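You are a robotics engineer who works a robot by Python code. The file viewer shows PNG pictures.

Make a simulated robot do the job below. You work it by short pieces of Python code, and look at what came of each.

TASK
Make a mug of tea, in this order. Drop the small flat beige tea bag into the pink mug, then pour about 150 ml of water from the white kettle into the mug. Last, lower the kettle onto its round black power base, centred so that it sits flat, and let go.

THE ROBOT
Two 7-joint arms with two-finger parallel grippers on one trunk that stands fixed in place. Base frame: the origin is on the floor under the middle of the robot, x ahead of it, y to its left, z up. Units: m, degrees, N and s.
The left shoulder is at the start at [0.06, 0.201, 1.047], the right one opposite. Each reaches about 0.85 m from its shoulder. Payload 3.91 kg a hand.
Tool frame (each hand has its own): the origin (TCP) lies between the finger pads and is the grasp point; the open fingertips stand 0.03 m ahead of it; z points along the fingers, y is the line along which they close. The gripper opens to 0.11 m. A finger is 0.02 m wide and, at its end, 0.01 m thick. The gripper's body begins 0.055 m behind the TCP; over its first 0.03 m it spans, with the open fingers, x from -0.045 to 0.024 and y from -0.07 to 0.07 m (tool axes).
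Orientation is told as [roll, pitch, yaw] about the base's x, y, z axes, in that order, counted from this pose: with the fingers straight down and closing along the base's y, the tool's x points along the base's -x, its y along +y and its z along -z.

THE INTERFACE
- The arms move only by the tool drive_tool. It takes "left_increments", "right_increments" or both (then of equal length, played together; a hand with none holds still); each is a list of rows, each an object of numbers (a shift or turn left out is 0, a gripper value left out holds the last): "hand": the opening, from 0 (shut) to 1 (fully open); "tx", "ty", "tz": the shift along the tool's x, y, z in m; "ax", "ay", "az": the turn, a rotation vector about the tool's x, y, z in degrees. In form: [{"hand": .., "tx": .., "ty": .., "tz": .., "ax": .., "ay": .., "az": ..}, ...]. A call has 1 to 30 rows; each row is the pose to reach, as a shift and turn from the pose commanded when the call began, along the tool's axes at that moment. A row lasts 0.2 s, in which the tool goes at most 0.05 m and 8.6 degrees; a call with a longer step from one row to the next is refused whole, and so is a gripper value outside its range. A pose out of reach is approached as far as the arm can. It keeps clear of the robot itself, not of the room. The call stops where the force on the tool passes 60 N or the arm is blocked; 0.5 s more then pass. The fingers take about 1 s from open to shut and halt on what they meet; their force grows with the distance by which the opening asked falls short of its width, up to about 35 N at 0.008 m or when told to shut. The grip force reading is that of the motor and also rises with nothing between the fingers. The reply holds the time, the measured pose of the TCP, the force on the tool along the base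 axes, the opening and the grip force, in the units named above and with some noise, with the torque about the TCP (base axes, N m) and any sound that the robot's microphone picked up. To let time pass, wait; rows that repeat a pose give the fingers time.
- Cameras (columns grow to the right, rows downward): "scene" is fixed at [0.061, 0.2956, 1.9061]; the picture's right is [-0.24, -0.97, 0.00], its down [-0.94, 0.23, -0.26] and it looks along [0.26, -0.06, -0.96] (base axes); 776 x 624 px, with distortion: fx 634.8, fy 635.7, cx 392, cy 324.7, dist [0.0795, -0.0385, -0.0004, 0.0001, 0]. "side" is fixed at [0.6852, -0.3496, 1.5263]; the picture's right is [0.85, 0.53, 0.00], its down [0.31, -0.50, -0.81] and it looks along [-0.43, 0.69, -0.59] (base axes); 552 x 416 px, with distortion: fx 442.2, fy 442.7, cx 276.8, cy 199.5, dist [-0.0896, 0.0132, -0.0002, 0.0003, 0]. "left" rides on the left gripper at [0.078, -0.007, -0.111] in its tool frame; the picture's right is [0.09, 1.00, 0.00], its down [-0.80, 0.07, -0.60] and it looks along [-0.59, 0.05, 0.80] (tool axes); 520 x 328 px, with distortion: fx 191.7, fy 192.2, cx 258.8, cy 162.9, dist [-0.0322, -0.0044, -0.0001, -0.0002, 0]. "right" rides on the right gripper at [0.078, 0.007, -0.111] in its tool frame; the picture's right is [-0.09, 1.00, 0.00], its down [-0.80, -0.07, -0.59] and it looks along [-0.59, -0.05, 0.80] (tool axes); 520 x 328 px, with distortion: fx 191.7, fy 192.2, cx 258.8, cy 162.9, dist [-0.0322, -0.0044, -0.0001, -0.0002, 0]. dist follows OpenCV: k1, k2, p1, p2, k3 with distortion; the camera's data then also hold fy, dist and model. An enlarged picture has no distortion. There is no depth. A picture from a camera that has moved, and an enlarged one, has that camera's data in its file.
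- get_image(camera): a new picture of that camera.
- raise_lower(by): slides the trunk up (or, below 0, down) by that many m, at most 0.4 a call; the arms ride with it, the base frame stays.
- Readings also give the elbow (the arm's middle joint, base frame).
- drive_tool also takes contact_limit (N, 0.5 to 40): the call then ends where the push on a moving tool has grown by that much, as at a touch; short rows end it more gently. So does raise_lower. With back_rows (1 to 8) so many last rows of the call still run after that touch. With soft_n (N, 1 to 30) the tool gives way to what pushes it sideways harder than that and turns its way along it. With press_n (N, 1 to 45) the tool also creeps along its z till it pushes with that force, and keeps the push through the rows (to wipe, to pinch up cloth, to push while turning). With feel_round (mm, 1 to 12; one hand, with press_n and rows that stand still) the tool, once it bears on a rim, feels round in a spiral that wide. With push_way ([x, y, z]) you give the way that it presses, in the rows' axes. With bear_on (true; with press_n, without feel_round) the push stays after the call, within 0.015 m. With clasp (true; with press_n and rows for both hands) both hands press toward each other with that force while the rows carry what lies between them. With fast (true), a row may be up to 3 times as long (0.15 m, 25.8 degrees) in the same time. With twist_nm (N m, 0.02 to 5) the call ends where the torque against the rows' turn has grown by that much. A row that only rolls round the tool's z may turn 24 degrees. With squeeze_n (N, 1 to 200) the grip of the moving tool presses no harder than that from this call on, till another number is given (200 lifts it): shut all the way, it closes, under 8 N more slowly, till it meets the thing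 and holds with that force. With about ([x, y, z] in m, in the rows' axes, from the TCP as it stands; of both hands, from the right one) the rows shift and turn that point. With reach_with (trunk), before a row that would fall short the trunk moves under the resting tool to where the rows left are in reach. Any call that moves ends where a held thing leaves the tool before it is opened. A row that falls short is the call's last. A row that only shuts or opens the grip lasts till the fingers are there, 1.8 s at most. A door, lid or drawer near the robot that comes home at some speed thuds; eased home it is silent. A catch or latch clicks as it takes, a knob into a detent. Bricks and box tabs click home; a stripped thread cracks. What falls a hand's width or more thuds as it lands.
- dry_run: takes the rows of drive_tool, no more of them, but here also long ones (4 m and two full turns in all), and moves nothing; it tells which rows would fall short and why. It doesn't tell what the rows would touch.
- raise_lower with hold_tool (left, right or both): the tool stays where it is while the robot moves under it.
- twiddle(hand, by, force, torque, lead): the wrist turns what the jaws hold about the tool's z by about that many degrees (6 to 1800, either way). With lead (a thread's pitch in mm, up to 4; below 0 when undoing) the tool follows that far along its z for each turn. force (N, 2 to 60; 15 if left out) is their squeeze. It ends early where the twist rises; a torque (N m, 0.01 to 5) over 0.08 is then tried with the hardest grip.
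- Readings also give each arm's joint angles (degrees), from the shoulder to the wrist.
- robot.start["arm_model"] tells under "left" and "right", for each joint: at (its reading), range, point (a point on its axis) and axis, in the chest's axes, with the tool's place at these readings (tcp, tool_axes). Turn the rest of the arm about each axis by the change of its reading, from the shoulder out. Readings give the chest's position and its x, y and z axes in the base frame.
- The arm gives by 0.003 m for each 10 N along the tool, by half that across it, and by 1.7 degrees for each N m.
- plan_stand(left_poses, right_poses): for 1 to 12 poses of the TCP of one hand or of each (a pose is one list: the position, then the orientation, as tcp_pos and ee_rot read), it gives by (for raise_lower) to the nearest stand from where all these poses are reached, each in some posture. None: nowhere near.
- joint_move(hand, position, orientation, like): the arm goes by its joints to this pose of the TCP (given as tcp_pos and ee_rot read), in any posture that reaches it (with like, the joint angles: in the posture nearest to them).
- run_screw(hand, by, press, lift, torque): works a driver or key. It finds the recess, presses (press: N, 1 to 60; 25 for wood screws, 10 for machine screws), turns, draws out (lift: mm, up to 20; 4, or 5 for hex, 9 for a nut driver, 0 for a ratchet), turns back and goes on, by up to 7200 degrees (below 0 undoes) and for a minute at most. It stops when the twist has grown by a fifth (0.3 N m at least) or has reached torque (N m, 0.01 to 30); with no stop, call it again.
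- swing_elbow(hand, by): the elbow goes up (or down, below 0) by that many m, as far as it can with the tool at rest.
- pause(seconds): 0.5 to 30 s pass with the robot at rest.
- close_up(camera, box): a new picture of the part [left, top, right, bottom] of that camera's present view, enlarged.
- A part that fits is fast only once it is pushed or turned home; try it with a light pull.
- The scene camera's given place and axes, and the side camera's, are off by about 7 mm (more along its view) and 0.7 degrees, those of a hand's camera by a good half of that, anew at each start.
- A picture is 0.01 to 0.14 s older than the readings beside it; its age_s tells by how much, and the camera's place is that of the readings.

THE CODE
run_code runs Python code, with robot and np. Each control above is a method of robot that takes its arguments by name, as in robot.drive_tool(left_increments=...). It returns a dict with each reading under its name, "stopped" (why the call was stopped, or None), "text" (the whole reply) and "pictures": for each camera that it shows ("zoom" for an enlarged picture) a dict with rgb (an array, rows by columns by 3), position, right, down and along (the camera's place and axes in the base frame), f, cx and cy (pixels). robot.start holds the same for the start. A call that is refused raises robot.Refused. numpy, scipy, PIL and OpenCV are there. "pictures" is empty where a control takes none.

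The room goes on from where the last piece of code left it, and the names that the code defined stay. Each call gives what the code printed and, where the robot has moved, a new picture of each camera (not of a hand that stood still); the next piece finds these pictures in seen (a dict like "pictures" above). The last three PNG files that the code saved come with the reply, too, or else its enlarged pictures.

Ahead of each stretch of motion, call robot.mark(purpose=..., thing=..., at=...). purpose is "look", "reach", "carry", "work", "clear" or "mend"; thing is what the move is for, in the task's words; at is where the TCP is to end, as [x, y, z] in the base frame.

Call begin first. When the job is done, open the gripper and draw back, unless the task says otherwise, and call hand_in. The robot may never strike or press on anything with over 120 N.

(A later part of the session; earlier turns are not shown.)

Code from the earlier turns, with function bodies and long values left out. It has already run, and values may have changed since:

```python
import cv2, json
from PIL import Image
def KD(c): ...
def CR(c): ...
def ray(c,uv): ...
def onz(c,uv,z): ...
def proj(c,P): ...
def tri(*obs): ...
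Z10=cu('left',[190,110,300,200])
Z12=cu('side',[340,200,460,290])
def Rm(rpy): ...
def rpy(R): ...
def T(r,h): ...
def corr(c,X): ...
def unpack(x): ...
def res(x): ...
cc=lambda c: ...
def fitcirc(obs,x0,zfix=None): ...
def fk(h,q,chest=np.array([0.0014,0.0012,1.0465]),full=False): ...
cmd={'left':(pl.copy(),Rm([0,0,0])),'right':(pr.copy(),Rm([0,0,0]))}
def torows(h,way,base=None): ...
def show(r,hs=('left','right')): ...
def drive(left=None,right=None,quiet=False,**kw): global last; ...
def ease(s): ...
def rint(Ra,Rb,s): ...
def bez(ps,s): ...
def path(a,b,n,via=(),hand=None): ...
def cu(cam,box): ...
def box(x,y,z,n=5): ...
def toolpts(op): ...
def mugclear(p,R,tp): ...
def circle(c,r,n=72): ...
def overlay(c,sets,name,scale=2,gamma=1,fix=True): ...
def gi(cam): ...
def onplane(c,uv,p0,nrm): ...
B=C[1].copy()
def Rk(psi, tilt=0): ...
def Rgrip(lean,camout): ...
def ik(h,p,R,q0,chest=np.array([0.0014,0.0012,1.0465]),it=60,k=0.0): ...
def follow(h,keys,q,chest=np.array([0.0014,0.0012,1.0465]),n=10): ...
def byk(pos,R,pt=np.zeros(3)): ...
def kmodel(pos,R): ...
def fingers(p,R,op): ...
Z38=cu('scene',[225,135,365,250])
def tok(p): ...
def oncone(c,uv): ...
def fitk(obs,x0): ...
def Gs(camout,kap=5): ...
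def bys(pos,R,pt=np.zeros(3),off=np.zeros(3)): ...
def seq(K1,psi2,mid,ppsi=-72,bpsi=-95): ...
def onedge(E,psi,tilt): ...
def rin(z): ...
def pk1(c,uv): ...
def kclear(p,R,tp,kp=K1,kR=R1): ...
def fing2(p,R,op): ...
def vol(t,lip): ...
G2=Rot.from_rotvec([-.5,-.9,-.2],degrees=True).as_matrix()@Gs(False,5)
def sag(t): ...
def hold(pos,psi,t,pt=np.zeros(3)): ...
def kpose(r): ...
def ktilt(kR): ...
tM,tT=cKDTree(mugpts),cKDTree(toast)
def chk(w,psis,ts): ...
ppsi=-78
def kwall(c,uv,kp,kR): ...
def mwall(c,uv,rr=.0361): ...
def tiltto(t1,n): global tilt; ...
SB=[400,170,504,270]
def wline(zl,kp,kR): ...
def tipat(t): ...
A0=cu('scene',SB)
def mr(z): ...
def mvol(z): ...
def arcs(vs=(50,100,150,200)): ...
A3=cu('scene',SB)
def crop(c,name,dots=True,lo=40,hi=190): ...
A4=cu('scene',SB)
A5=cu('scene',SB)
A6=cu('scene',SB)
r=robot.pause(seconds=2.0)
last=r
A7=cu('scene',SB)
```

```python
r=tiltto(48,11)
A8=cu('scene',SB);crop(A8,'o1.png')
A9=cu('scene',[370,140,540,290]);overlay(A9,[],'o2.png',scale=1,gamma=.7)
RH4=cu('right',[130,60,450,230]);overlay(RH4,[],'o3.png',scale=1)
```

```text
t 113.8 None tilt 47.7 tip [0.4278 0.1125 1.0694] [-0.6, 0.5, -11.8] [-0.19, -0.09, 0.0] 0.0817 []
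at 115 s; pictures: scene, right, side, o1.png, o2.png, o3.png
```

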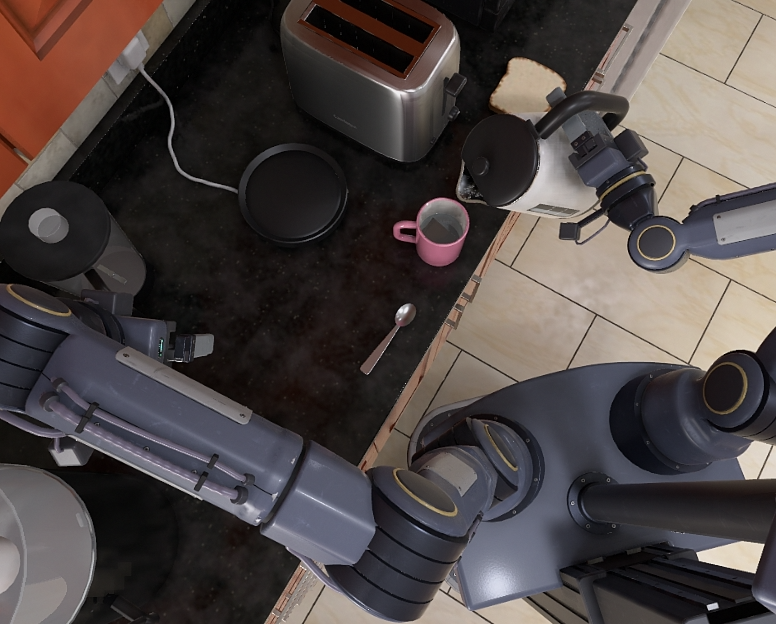

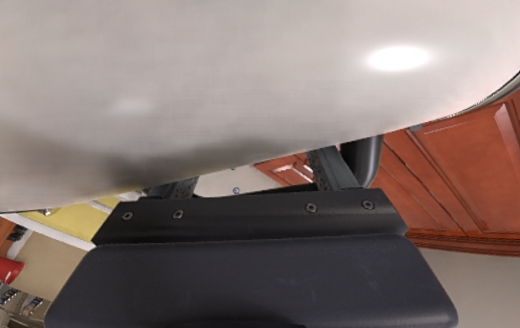

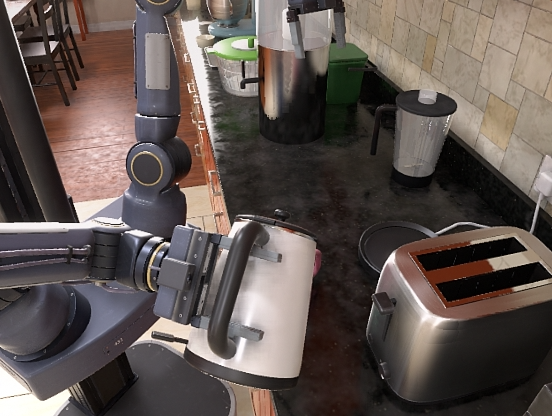

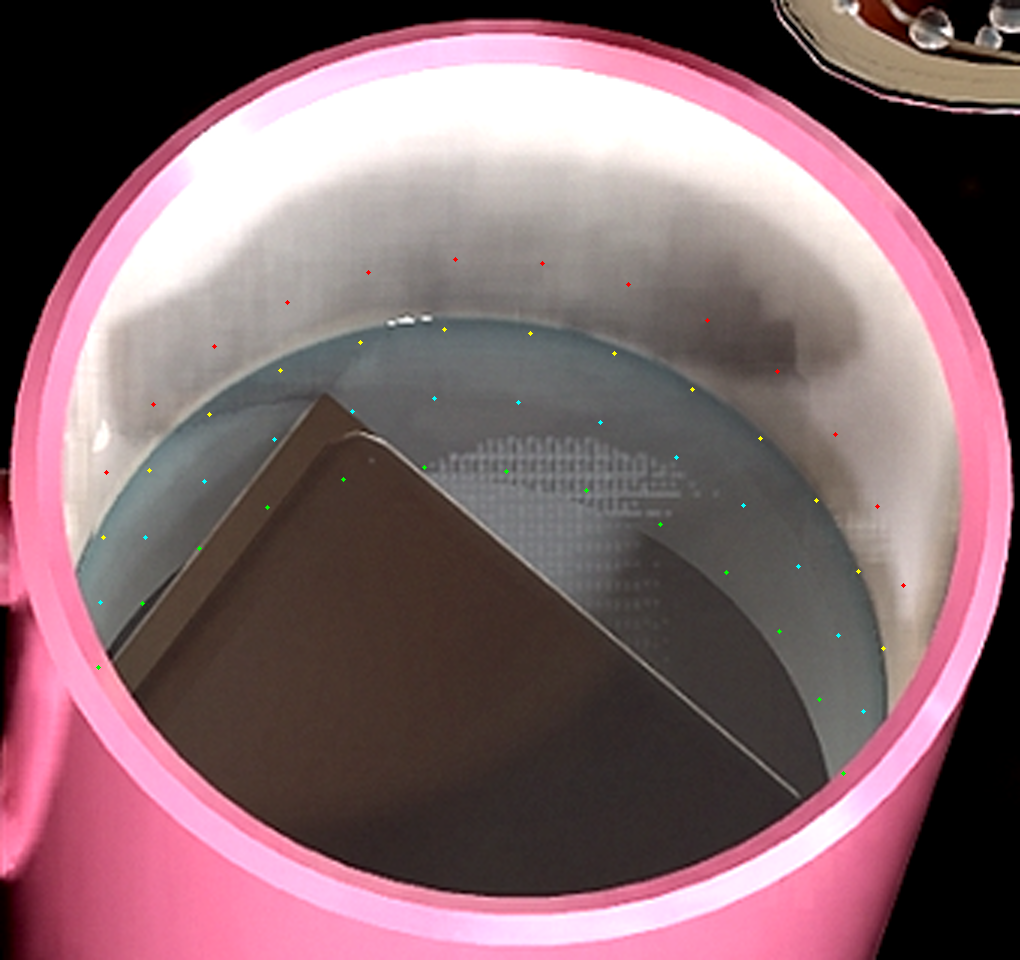

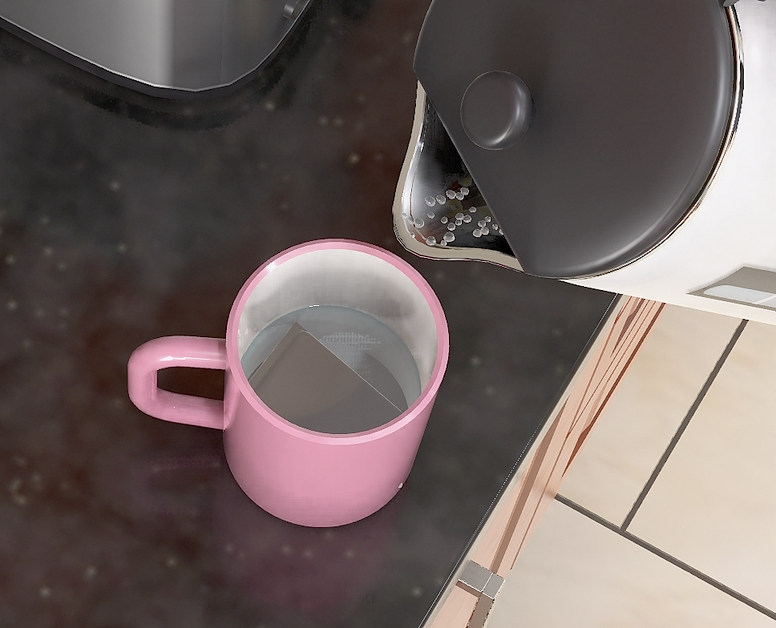

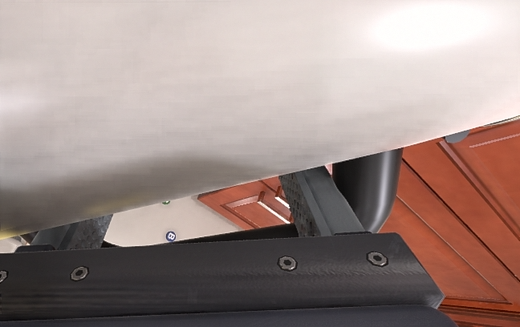

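```python
Wt=12.0
p,R=T(last,'right');print(p-cmd['right'][0])
cmd['right']=(cmd['right'][0]+np.array([-.001,.001,.002]),cmd['right'][1])
bpsi=-100
a=cmd['right'];endp=hold([*B[:2],.962],bpsi,0)
n=36;w=[];psis=[];ts=[]
for i in range(1,n+1):
    s=i/n;t=48*(1-ease(min(1,s/.34)));psi=ppsi+(bpsi-ppsi)*ease(np.clip((s-.3)/.6,0,1))
    p_=bez([a[0],[.45,.04,0],[.39,.2,0],[.48,.25,0],endp[0]],ease(np.clip((s-.17)/.78,0,1)))
    p_[2]=a[0][2]+(1.178-a[0][2])*ease(min(1,s/.24))+(endp[0][2]-1.178)*ease(np.clip((s-.55)/.45,0,1))
    w.append((p_,Rk(psi,t-sag(t))@G2));psis.append(psi);ts.append(t)
chk(w,psis,ts)
down=hold([*B[:2],.92],bpsi,0);out=(down[0]-Rk(bpsi)[:,1]*.065,down[1])
print(robot.dry_run(right_increments=torows('right',w[1::2]+[down,out]))['text'])
q=follow('right',[(str(i),x) for i,x in enumerate(w[5::6]+[down,out])],last['right_joint angles'],n=5)
```

```text
[-0.0011  0.0019  0.0025]
[ 0.472 -0.061  1.138] -78 47 mug 0.045 toaster 0.078 left 0.403 zmin 0.940 tip [0.428 0.112 1.072]
[ 0.472 -0.061  1.142] -78 45 mug 0.048 toaster 0.079 left 0.396 zmin 0.946 tip [0.427 0.115 1.084]
[ 0.472 -0.061  1.148] -78 41 mug 0.050 toaster 0.080 left 0.387 zmin 0.955 tip [0.427 0.118 1.103]
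[ 0.472 -0.061  1.155] -78 36 mug 0.051 toaster 0.079 left 0.377 zmin 0.967 tip [0.426 0.121 1.125]
[ 0.472 -0.061  1.162] -78 31 mug 0.048 toaster 0.078 left 0.369 zmin 0.982 tip [0.426 0.123 1.15 ]
[ 0.472 -0.061  1.169] -78 25 mug 0.042 toaster 0.076 left 0.363 zmin 0.998 tip [0.426 0.124 1.176]
[ 0.472 -0.06   1.174] -78 19 mug 0.032 toaster 0.073 left 0.361 zmin 1.015 tip [0.426 0.123 1.201]
[ 0.471 -0.056  1.177] -78 13 mug 0.027 toaster 0.069 left 0.359 zmin 1.031 tip [0.426 0.124 1.223]
[ 0.469 -0.049  1.178] -78 8 mug 0.037 toaster 0.066 left 0.356 zmin 1.044 tip [0.425 0.126 1.239]
[ 0.467 -0.039  1.178] -78 4 mug 0.049 toaster 0.066 left 0.352 zmin 1.055 tip [0.424 0.131 1.252]
[ 0.464 -0.027  1.178] -78 1 mug 0.056 toaster 0.059 left 0.344 zmin 1.064 tip [0.421 0.14  1.26 ]
[ 0.46  -0.012  1.178] -78 0 mug 0.060 toaster 0.054 left 0.331 zmin 1.067 tip [0.419 0.153 1.264]
[0.456 0.006 1.178] -79 0 mug 0.060 toaster 0.050 left 0.314 zmin 1.067 tip [0.416 0.171 1.264]
[0.451 0.025 1.178] -79 0 mug 0.060 toaster 0.049 left 0.296 zmin 1.067 tip [0.413 0.191 1.264]
[0.447 0.046 1.178] -80 0 mug 0.060 toaster 0.050 left 0.277 zmin 1.067 tip [0.412 0.212 1.264]
[0.444 0.068 1.178] -81 0 mug 0.060 toaster 0.054 left 0.258 zmin 1.067 tip [0.411 0.235 1.264]
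[0.441 0.091 1.178] -82 0 mug 0.060 toaster 0.061 left 0.240 zmin 1.067 tip [0.412 0.258 1.264]
[0.44  0.114 1.178] -84 0 mug 0.060 toaster 0.070 left 0.224 zmin 1.067 tip [0.414 0.282 1.264]
[0.44  0.136 1.178] -85 0 mug 0.060 toaster 0.079 left 0.209 zmin 1.067 tip [0.419 0.304 1.264]
[0.443 0.156 1.178] -87 0 mug 0.060 toaster 0.085 left 0.196 zmin 1.067 tip [0.426 0.325 1.264]
[0.447 0.175 1.176] -88 0 mug 0.061 toaster 0.087 left 0.181 zmin 1.066 tip [0.435 0.345 1.263]
[0.454 0.192 1.173] -90 0 mug 0.065 toaster 0.090 left 0.165 zmin 1.062 tip [0.446 0.362 1.259]
[0.463 0.207 1.167] -91 0 mug 0.067 toaster 0.093 left 0.153 zmin 1.057 tip [0.459 0.377 1.254]
[0.473 0.219 1.16 ] -93 0 mug 0.065 toaster 0.093 left 0.147 zmin 1.050 tip [0.474 0.389 1.247]
[0.484 0.229 1.152] -94 0 mug 0.066 toaster 0.092 left 0.147 zmin 1.042 tip [0.489 0.399 1.239]
[0.496 0.237 1.143] -95 0 mug 0.068 toaster 0.088 left 0.152 zmin 1.033 tip [0.505 0.406 1.23 ]
[0.508 0.243 1.134] -97 0 mug 0.073 toaster 0.083 left 0.145 zmin 1.024 tip [0.521 0.412 1.221]
[0.519 0.247 1.124] -98 0 mug 0.078 toaster 0.078 left 0.142 zmin 1.014 tip [0.535 0.416 1.211]
[0.53  0.25  1.115] -99 0 mug 0.072 toaster 0.073 left 0.143 zmin 1.004 tip [0.549 0.418 1.201]
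[0.539 0.251 1.105] -99 0 mug 0.067 toaster 0.067 left 0.146 zmin 0.995 tip [0.56  0.42  1.192]
[0.547 0.252 1.096] -100 0 mug 0.062 toaster 0.062 left 0.151 zmin 0.986 tip [0.569 0.421 1.183]
[0.553 0.253 1.089] -100 0 mug 0.059 toaster 0.056 left 0.157 zmin 0.978 tip [0.576 0.421 1.175]
[0.557 0.253 1.082] -100 0 mug 0.056 toaster 0.052 left 0.162 zmin 0.972 tip [0.58  0.421 1.169]
[0.559 0.253 1.077] -100 0 mug 0.054 toaster 0.050 left 0.166 zmin 0.966 tip [0.581 0.421 1.163]
[0.559 0.253 1.074] -100 0 mug 0.051 toaster 0.050 left 0.168 zmin 0.963 tip [0.581 0.422 1.16 ]
[0.559 0.253 1.072] -100 0 mug 0.051 toaster 0.050 left 0.169 zmin 0.962 tip [0.581 0.422 1.159]
every row is in reach
0        [ 31  30  76 132  33 -67   5] 0.0 elb [ 0.21 -0.38  1.29] wr [ 0.27 -0.1   1.17] tcp [ 0.47 -0.06  1.17]
1        [ 18  41  78 129  37 -81  21] 0.0 elb [ 0.27 -0.35  1.26] wr [ 0.26 -0.05  1.18] tcp [ 0.46 -0.01  1.18]
2        [ -16   55   64  111   39 -101   20] 0.0 elb [ 0.33 -0.2   1.26] wr [0.24 0.09 1.18] tcp [0.44 0.11 1.18]
3        [ -34   70   54   82   35 -103   16] 0.0 elb [ 0.32 -0.07  1.22] wr [0.27 0.23 1.16] tcp [0.47 0.22 1.16]
4        [-38  82  49  60  32 -97  16] 0.0 elb [ 0.32 -0.02  1.16] wr [0.34 0.28 1.11] tcp [0.54 0.25 1.11]
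5        [-38  86  47  56  30 -94  18] 0.0 elb [ 0.33 -0.01  1.14] wr [0.36 0.29 1.07] tcp [0.56 0.25 1.07]
6        [-37  90  45  56  28 -95  21] 0.0 elb [ 0.33 -0.01  1.12] wr [0.36 0.29 1.03] tcp [0.56 0.25 1.03]
7        [ -40   90   47   63   30 -104   23] 0.0 elb [0.32 0.   1.12] wr [0.29 0.3  1.03] tcp [0.49 0.26 1.03]
at 117 s; pictures: scene, side
```

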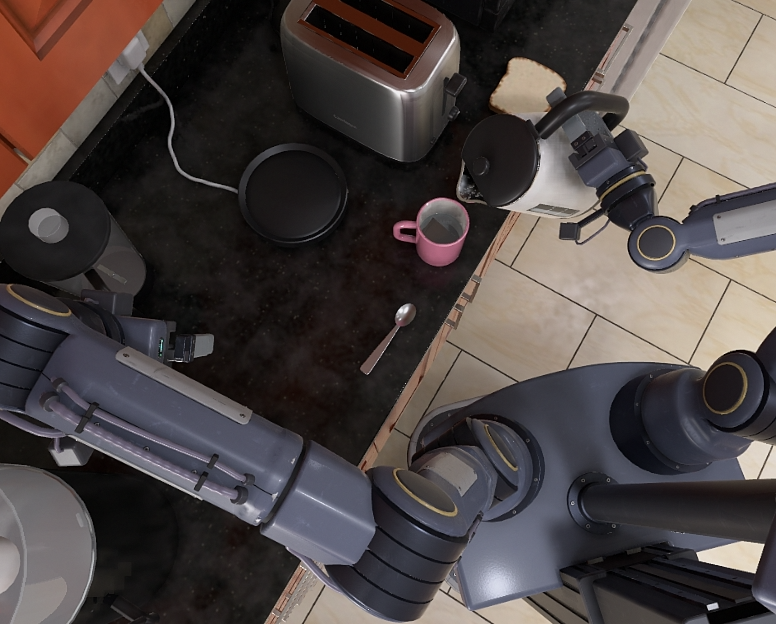

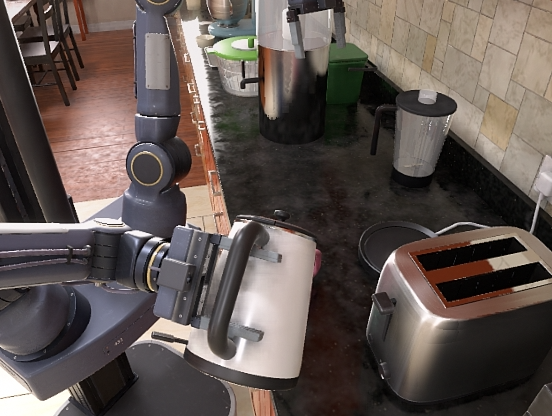

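```python
BL=[180,105,300,200];BS=[335,170,475,300];BT=[215,110,385,260]
BL0=cu('left',BL);BS0=cu('side',BS);BT0=cu('scene',BT)
n=30;w=[]
for i in range(1,n+1):
    s=i/n;t=48*(1-ease(min(1,s/.37)));psi=ppsi+(bpsi-ppsi)*ease(np.clip((s-.3)/.62,0,1))
    p_=bez([a[0],[.45,.04,0],[.39,.2,0],[.48,.25,0],endp[0]],ease(np.clip((s-.19)/.79,0,1)))
    p_[2]=a[0][2]+(1.178-a[0][2])*ease(min(1,s/.26))+(endp[0][2]-1.178)*ease(np.clip((s-.57)/.43,0,1))
    w.append((p_,Rk(psi,t-sag(t))@G2))
robot.mark(purpose='carry',thing='white kettle',at=list(map(float,down[0])))
r=drive(right=w)
kp,kR=kpose(r);print(kp,kR[:,2],ktilt(kR))
BL1=cu('left',BL);BS1=cu('side',BS);BT1=cu('scene',BT)
for c,nm,sc in ((BL1,'o1.png',2),(BS1,'o2.png',2),(BT1,'o3.png',1)):
    overlay(c,kmodel(kp,kR)+[circle(B,B[3])],nm,scale=sc,gamma=.6)
```

```text
t 125.4 stopped None chest [0.0014, 0.0036, 1.0456]
right [0.5575, 0.2557, 1.0717] [89.5, 4.2, -100.4] F [0.6, 0.7, -12.5] T [-0.8, 0.07, -0.01] open 0.0817 grip 0.1 q [-38.6, 85.3, 45.0, 56.6, 31.9, -94.3, 17.3] elb [0.3216, -0.0124, 1.1457]
  | right joints allow a turn about the tool's z of: [190.0, -200.0]
[0.5665 0.3444 0.9614] [-0.0003 -0.0017  1.    ] -0.10104936466799623
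at 126 s; pictures: scene, right, side, o1.png, o2.png, o3.png
```

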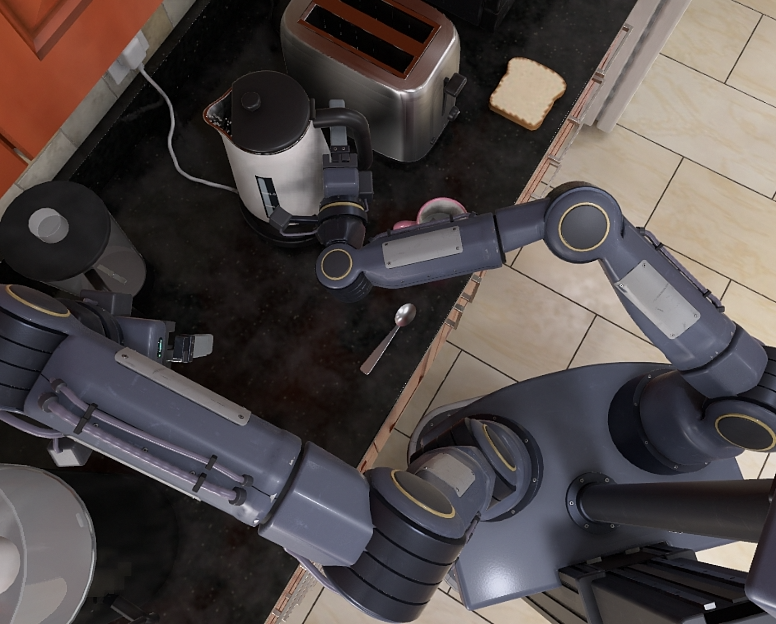

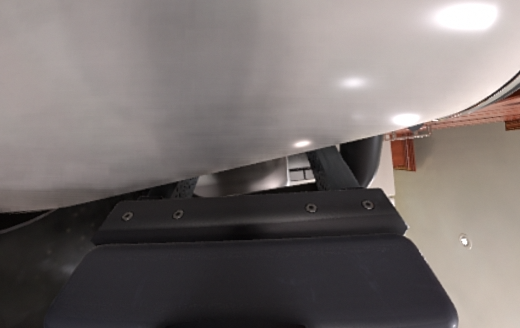

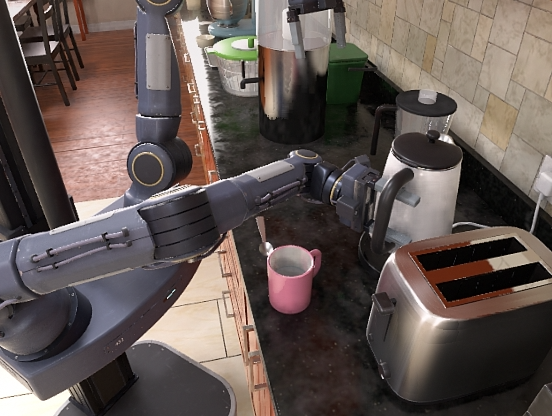

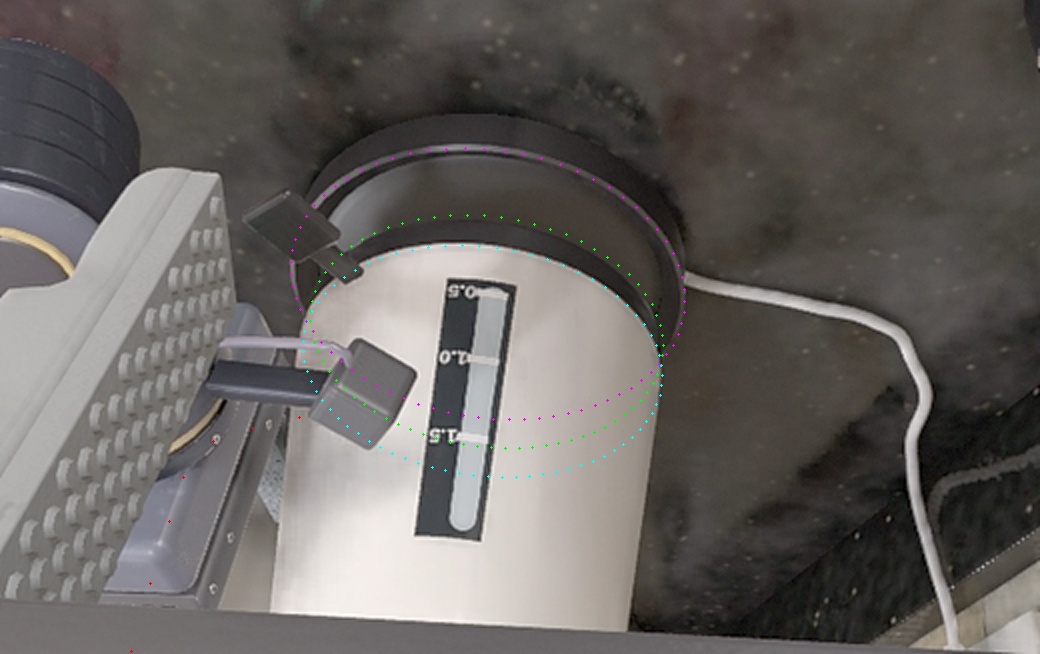

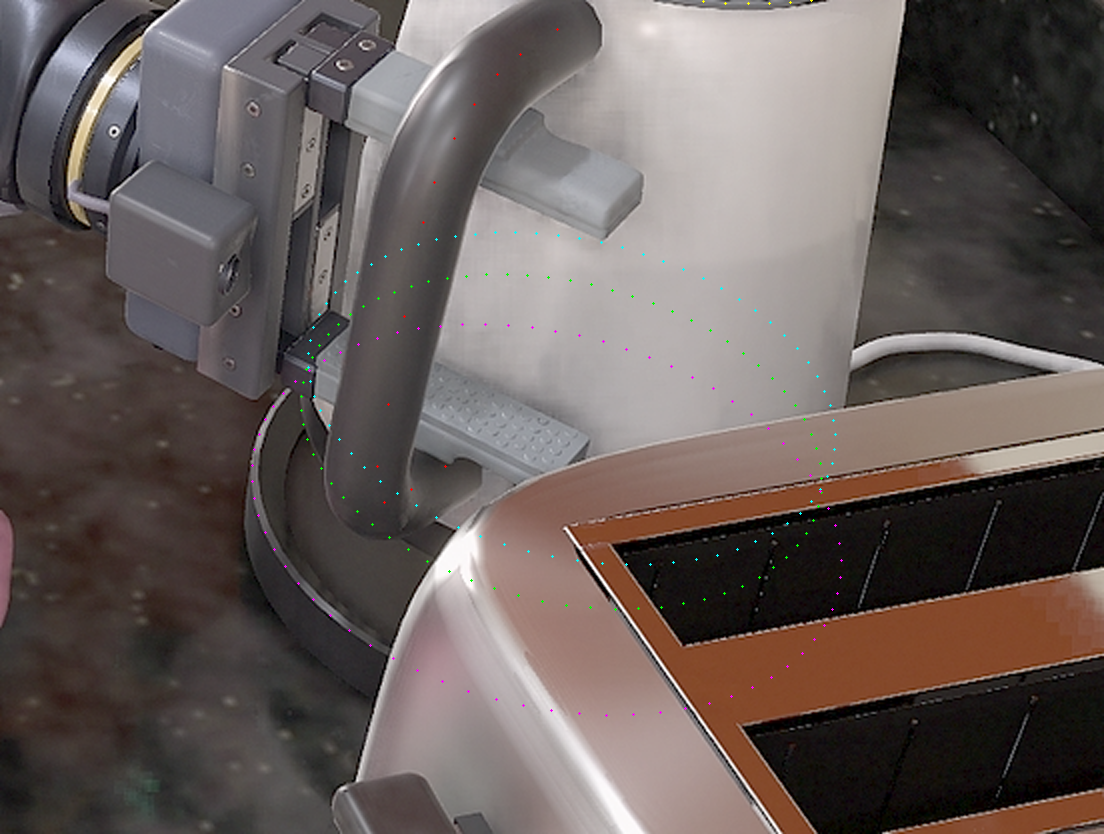

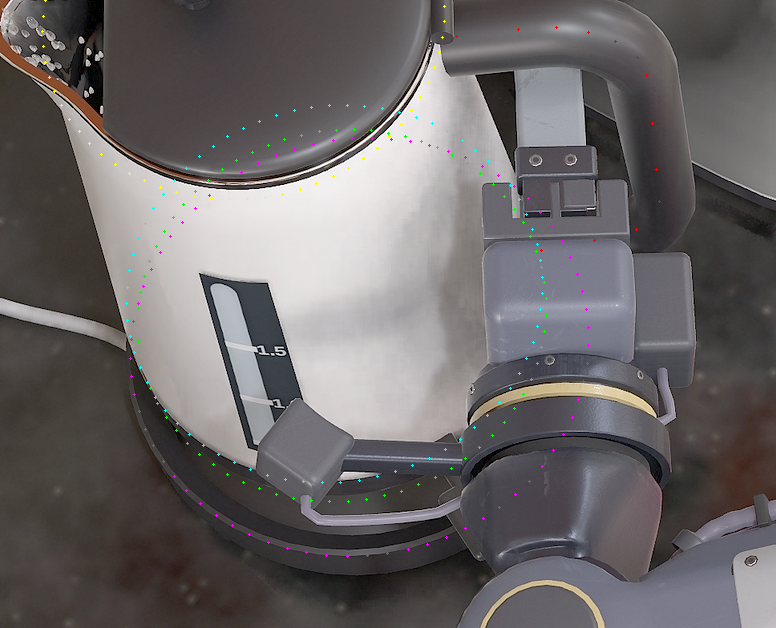

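```python
a=cmd['right']
tg=a[0]+np.array([-.0005,-.003,-.044])
n=12
w=[(np.r_[a[0][:2]+(tg-a[0])[:2]*ease(min(1,i/4)),a[0][2]+(tg-a[0])[2]*(1-(1-i/n)**1.6)],a[1]) for i in range(1,n+1)]
r=drive(right=w,contact_limit=5)
kp,kR=kpose(r);print(kp,kR[:,2],ktilt(kR))
BL1=cu('left',BL);BS1=cu('side',[335,200,427,290]);BT1=cu('scene',BT)
for c,nm,sc in ((BL1,'o1.png',2),(BS1,'o2.png',2),(BT1,'o3.png',1)):
    overlay(c,kmodel(kp,kR)[1:3],nm,scale=sc,gamma=.55)
```

```text
t 130.8 stopped stopped in row 12 (right hand): the force on the tool changed by as much as was asked; the commanded pose now lies on the row's line, as far along as the tool got chest [0.0015, 0.0012, 1.0466]
right [0.5572, 0.2523, 1.0358] [89.8, 4.3, -100.4] F [0.8, 0.2, -1.1] T [-0.52, 0.14, 0.0] open 0.0817 grip 0.0 q [-37.1, 88.7, 44.7, 57.7, 29.3, -95.4, 20.6] elb [0.3304, -0.0132, 1.1236]
  | right joints allow a turn about the tool's z of: [180.0, -210.0]
  | stopped in row 12 (right hand): the force on the tool changed by as much as was asked; the commanded pose now lies on the row's line, as far along as the tool got
[0.5668 0.3411 0.9256] [-0.0058 -0.0025  1.    ] -0.1998558592968151
at 131 s; pictures: scene, right, side, o1.png, o2.png, o3.png
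```

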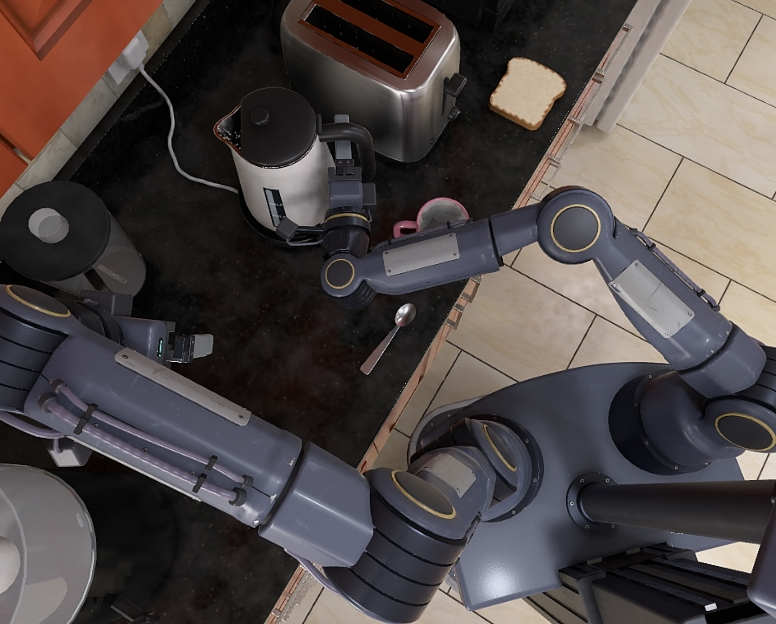

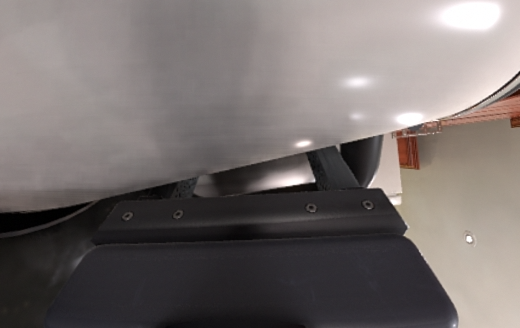

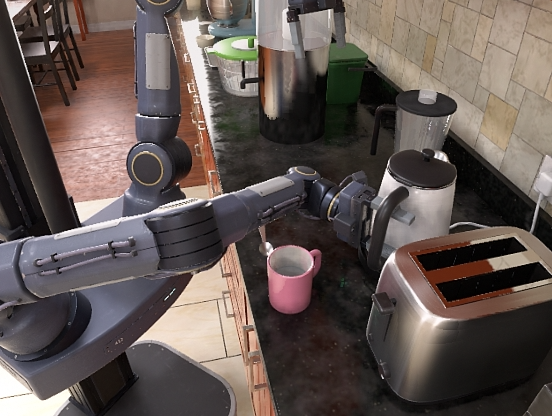

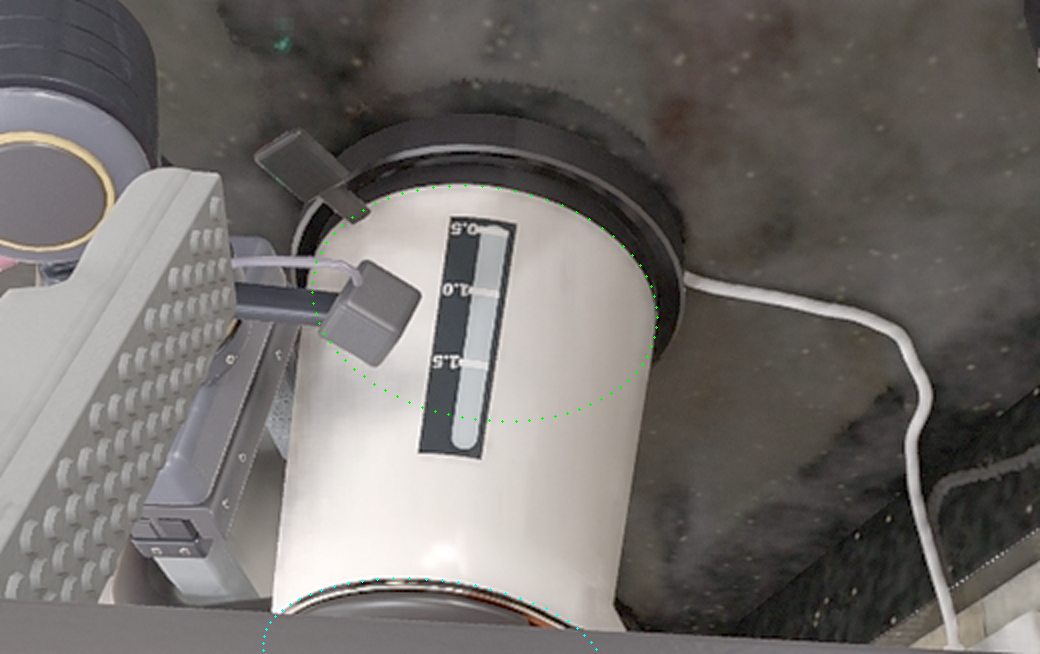

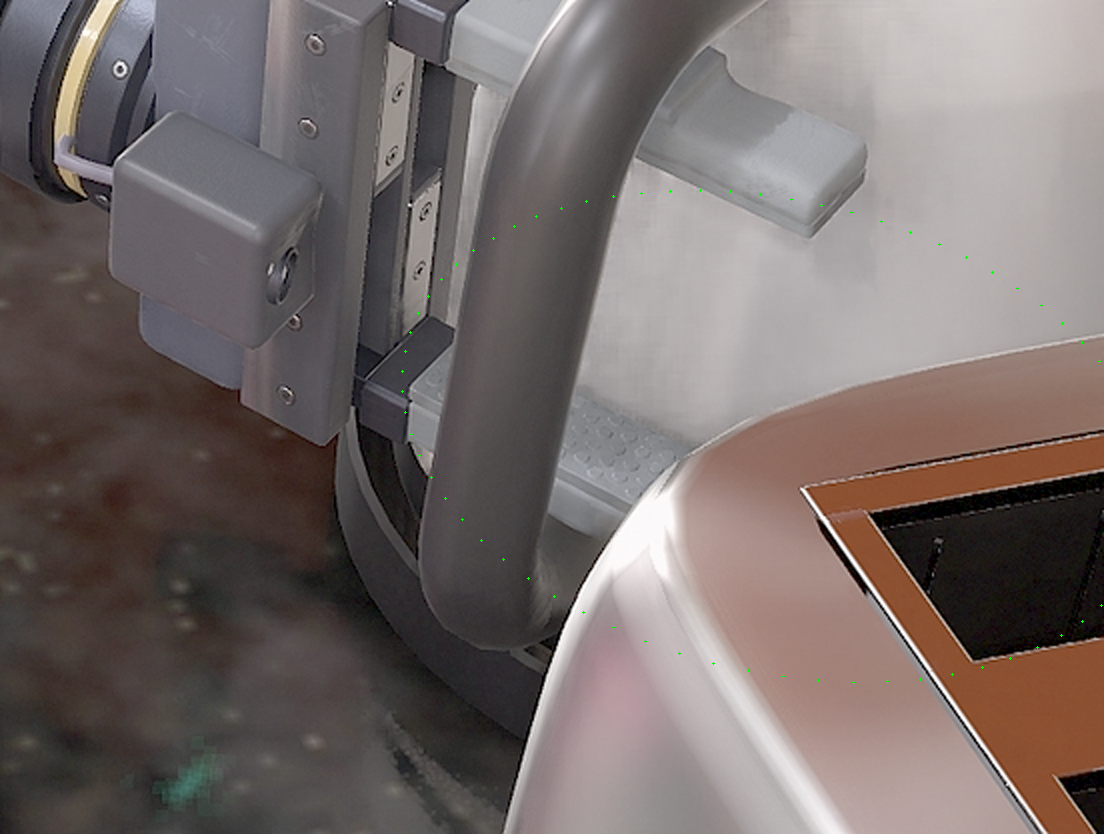

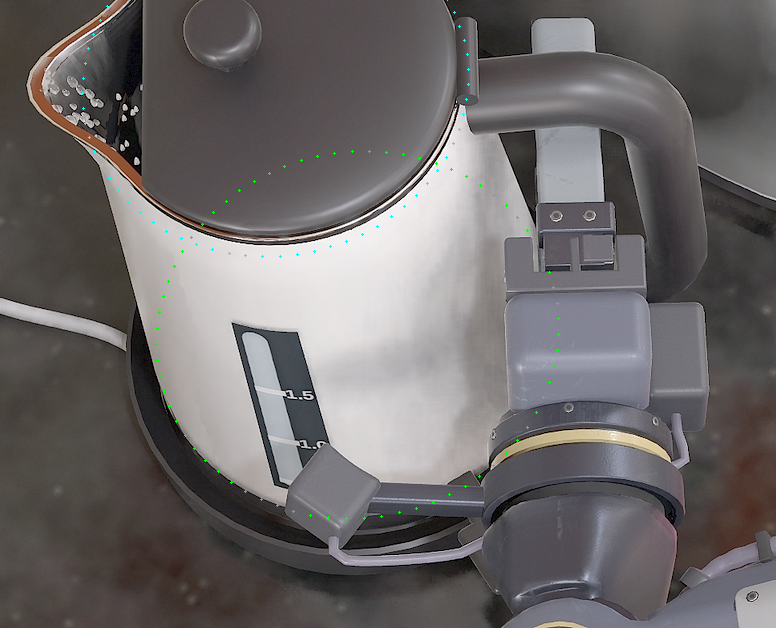

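```python
p,R=T(last,'right');cmd['right']=(p,a[1])
Rrel=Rk(bpsi,-.2)@G2
robot.mark(purpose='clear',thing='white kettle',at=list(map(float,p)))
r=drive(right=[(p,rint(a[1],Rrel,.5)),(p,Rrel)])
r=drive(right=[(p,Rrel,.42)])
BL2=cu('left',BL);BS2=cu('side',[345,135,485,290]);BT2=cu('scene',[195,75,395,260])
print('chamfer foot',fitcirc([(cc(Z38),[(385,84),(117,335),(637,320),(370,562),(185,160),(560,145),(190,495),(570,480)]),(cc(Z12),[(255,121),(109,205),(140,154),(420,161),(180,319)]),(cc(Z10),[(236,62),(141,135),(335,145),(237,227)])],[*B[:2],.925,.08]))
print('floor edge z',[onz(cc(Z12),(255,126),z)[:2]-B[:2] for z in (.92,.925)],onz(cc(Z12),(255,121),.927)[:2]-B[:2])
```

```text
t 131.8 stopped None chest [0.0012, 0.0011, 1.0467]
right [0.5567, 0.2517, 1.0354] [89.8, 3.9, -100.3] F [-1.1, 0.8, 0.9] T [0.13, -0.1, 0.11] open 0.0817 grip 0.0 q [-37.3, 88.7, 44.5, 57.4, 29.5, -95.1, 20.2] elb [0.3304, -0.0132, 1.1236]
  | right joints allow a turn about the tool's z of: [180.0, -200.0]
t 133.0 stopped None chest [0.0013, 0.001, 1.0467]
right [0.5583, 0.2508, 1.0351] [89.5, 4.3, -100.3] F [0.1, -0.2, -0.7] T [-0.01, 0.0, -0.02] open 0.0462 grip 0.0 q [-37.2, 88.7, 44.8, 57.4, 29.6, -95.1, 20.3] elb [0.3304, -0.0132, 1.1236]
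  | right joints allow a turn about the tool's z of: [180.0, -200.0]
chamfer foot (array([0.568 , 0.343 , 0.9277, 0.0801]), array([-0.0007, -0.0012, -0.0006, -0.    ,  0.0011, -0.0004, -0.0008,  0.0008, -0.0022,  0.0011, -0.0006,  0.006 ,  0.0012,  0.0008, -0.0005,
       -0.0018, -0.0022]))
floor edge z [array([-0.0403,  0.0739]), array([-0.039 ,  0.0676])] [-0.0397  0.0687]
at 133 s; pictures: scene, right, side, 206_zoom.png, 207_zoom.png, 208_zoom.png
```

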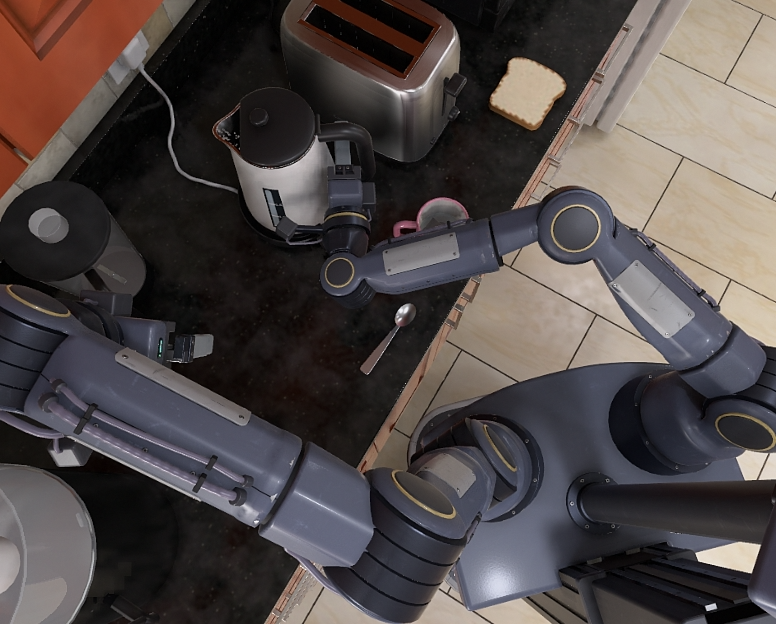

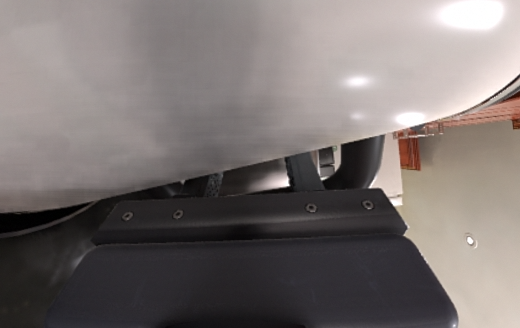

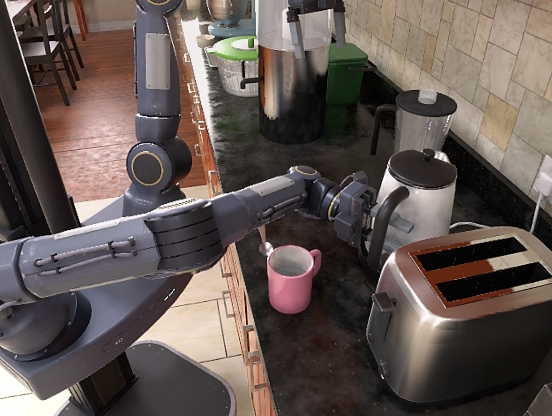

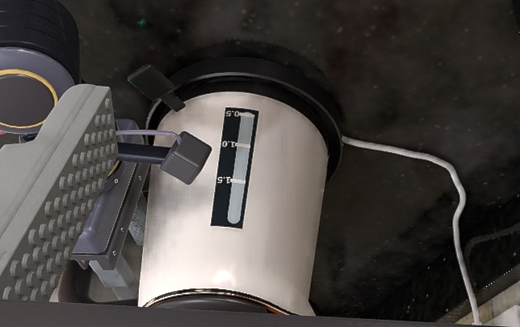

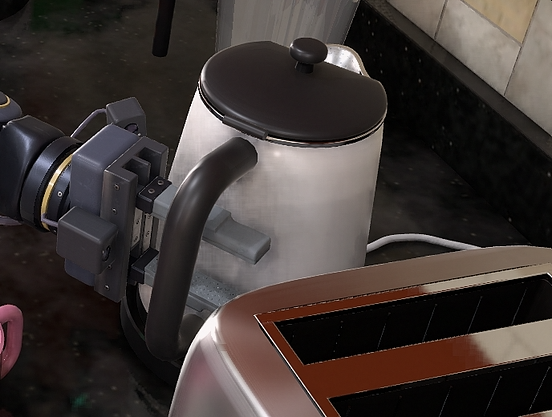

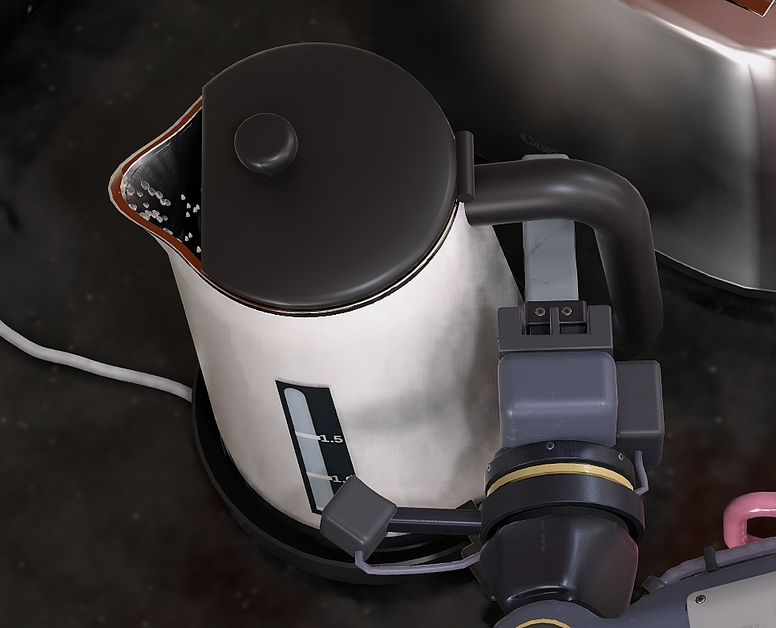

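```python
kp,kR=fitk([(BS2,{'knob':(309,47),'hinge':(224,116)}),
 (BT2,{'spout':(108,186),'knob':(266,141),'hinge':(467,197),'gTL':(275,379),'gTR':(329,387),'gBL':(312,513)}),
 (BL2,{'sw':(138,71),'sws':(181,108),'gBR':(225,107),'gBL':(258,110),'gTR':(210,226),'gTL':(242,229)})],[*B[:2],.925,bpsi,0,0])
print(kp[:2]-B[:2])
a=cmd['right'];nb=Rk(bpsi)[:,1];eb=Rk(bpsi)[:,0]
o1=a[0]-nb*.065+eb*.0025+[0,0,.002]
endR=(np.array([.40,.06,1.18]),Rk(-80)@G2)
n=22;w=[]
for i in range(1,n+1):
    s=i/n
    p_=a[0]+(o1-a[0])*ease(min(1,s/.42))
    s2=np.clip((s-.33)/.67,0,1)
    p_=p_+bez([o1,o1-nb*.04+[0,0,.10],[.41,.2,1.18],endR[0]],ease(s2))-o1
    R_=rint(a[1],endR[1],ease(np.clip((s-.5)/.5,0,1)))
    hd=.42 if s<.65 else 1.0
    w.append((p_,R_,hd));tp=toolpts(.11*hd)
    print(np.round(p_,3),kclear(p_,R_,tp,kp,kR),round(tM.query(tp@R_.T+p_)[0].min(),3),round(tT.query(tp@R_.T+p_)[0].min(),3))
print(robot.dry_run(right_increments=torows('right',w))['text'])
```

```text
fit [   0.5643    0.3414    0.9272 -101.1215   -0.3371   -0.549 ] [ 1.   0.7  1.6  0.3  2.   1.7 -0.7  1.6  1.2  0.2 -0.1  0.2 -0.4  1.7  0.2  0.5 -1.   1.7 -0.   1.2  1.  -0.6  1.9  2.3  0.6  1.8  0.2  3.2 -2.2
 -1.1]
[-0.003  -0.0003]
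[0.555 0.253 1.036] [0.0004 0.0123 0.0125] 0.031 0.053
[0.549 0.253 1.036] [0.0039 0.0138 0.0131] 0.031 0.057
[0.541 0.254 1.036] [0.0038 0.0113 0.013 ] 0.031 0.063
[0.531 0.256 1.037] [0.0048 0.012  0.0132] 0.031 0.072
[0.521 0.257 1.037] [0.0047 0.0106 0.0135] 0.031 0.08
[0.511 0.259 1.037] [0.0056 0.011  0.0141] 0.033 0.088
[0.502 0.26  1.038] [0.0075 0.0147 0.0144] 0.037 0.095
[0.495 0.261 1.04 ] [0.0099 0.0193 0.0186] 0.042 0.1
[0.488 0.262 1.049] [0.0135 0.0229 0.0296] 0.049 0.106
[0.482 0.261 1.064] [0.0187 0.0249 0.0455] 0.052 0.11
[0.474 0.259 1.082] [0.0275 0.0323 0.0653] 0.06 0.114
[0.464 0.253 1.101] [0.04   0.0422 0.0877] 0.073 0.118
[0.453 0.243 1.12 ] [0.0562 0.0497 0.1113] 0.083 0.121
[0.442 0.228 1.137] [0.0758 0.0593 0.1355] 0.087 0.118
[0.432 0.208 1.151] [0.0936 0.0679 0.1434] 0.084 0.115
[0.422 0.184 1.163] [0.1186 0.0813 0.1657] 0.088 0.111
[0.414 0.157 1.171] [0.1448 0.099  0.1885] 0.096 0.111
[0.408 0.129 1.176] [0.171  0.119  0.2109] 0.101 0.116
[0.404 0.103 1.179] [0.1951 0.1388 0.2317] 0.104 0.122
[0.402 0.081 1.18 ] [0.2151 0.1558 0.249 ] 0.105 0.129
[0.4   0.065 1.18 ] [0.2286 0.1676 0.2609] 0.106 0.135
[0.4  0.06 1.18] [0.2335 0.1719 0.2652] 0.106 0.138
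every row is in reach
at 133 s; pictures: scene, side
```

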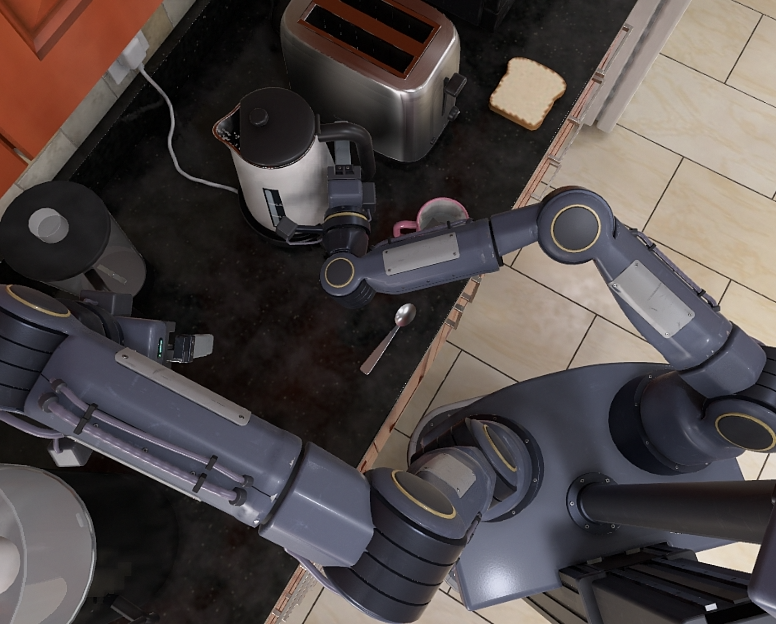

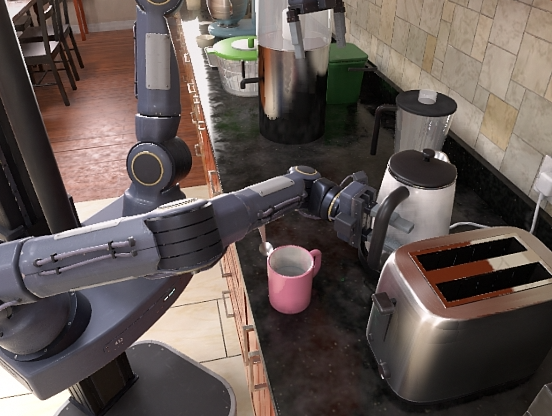

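```python
E1=cu('left',[192,112,279,167]);E2=cu('scene',[225,160,355,264]);E3=cu('right',[0,180,130,262])
seat=np.array([.5677,.3425,.9245])
for c,nm,sc in ((E1,'o1.png',2),(E2,'o2.png',1),(E3,'o3.png',2)):
    overlay(c,[circle(seat+[0,0,.0175],.0785,60),circle(B,B[3],60)],nm,scale=sc,gamma=.5)
```

```text
at 133 s; pictures: o1.png, o2.png, o3.png
```

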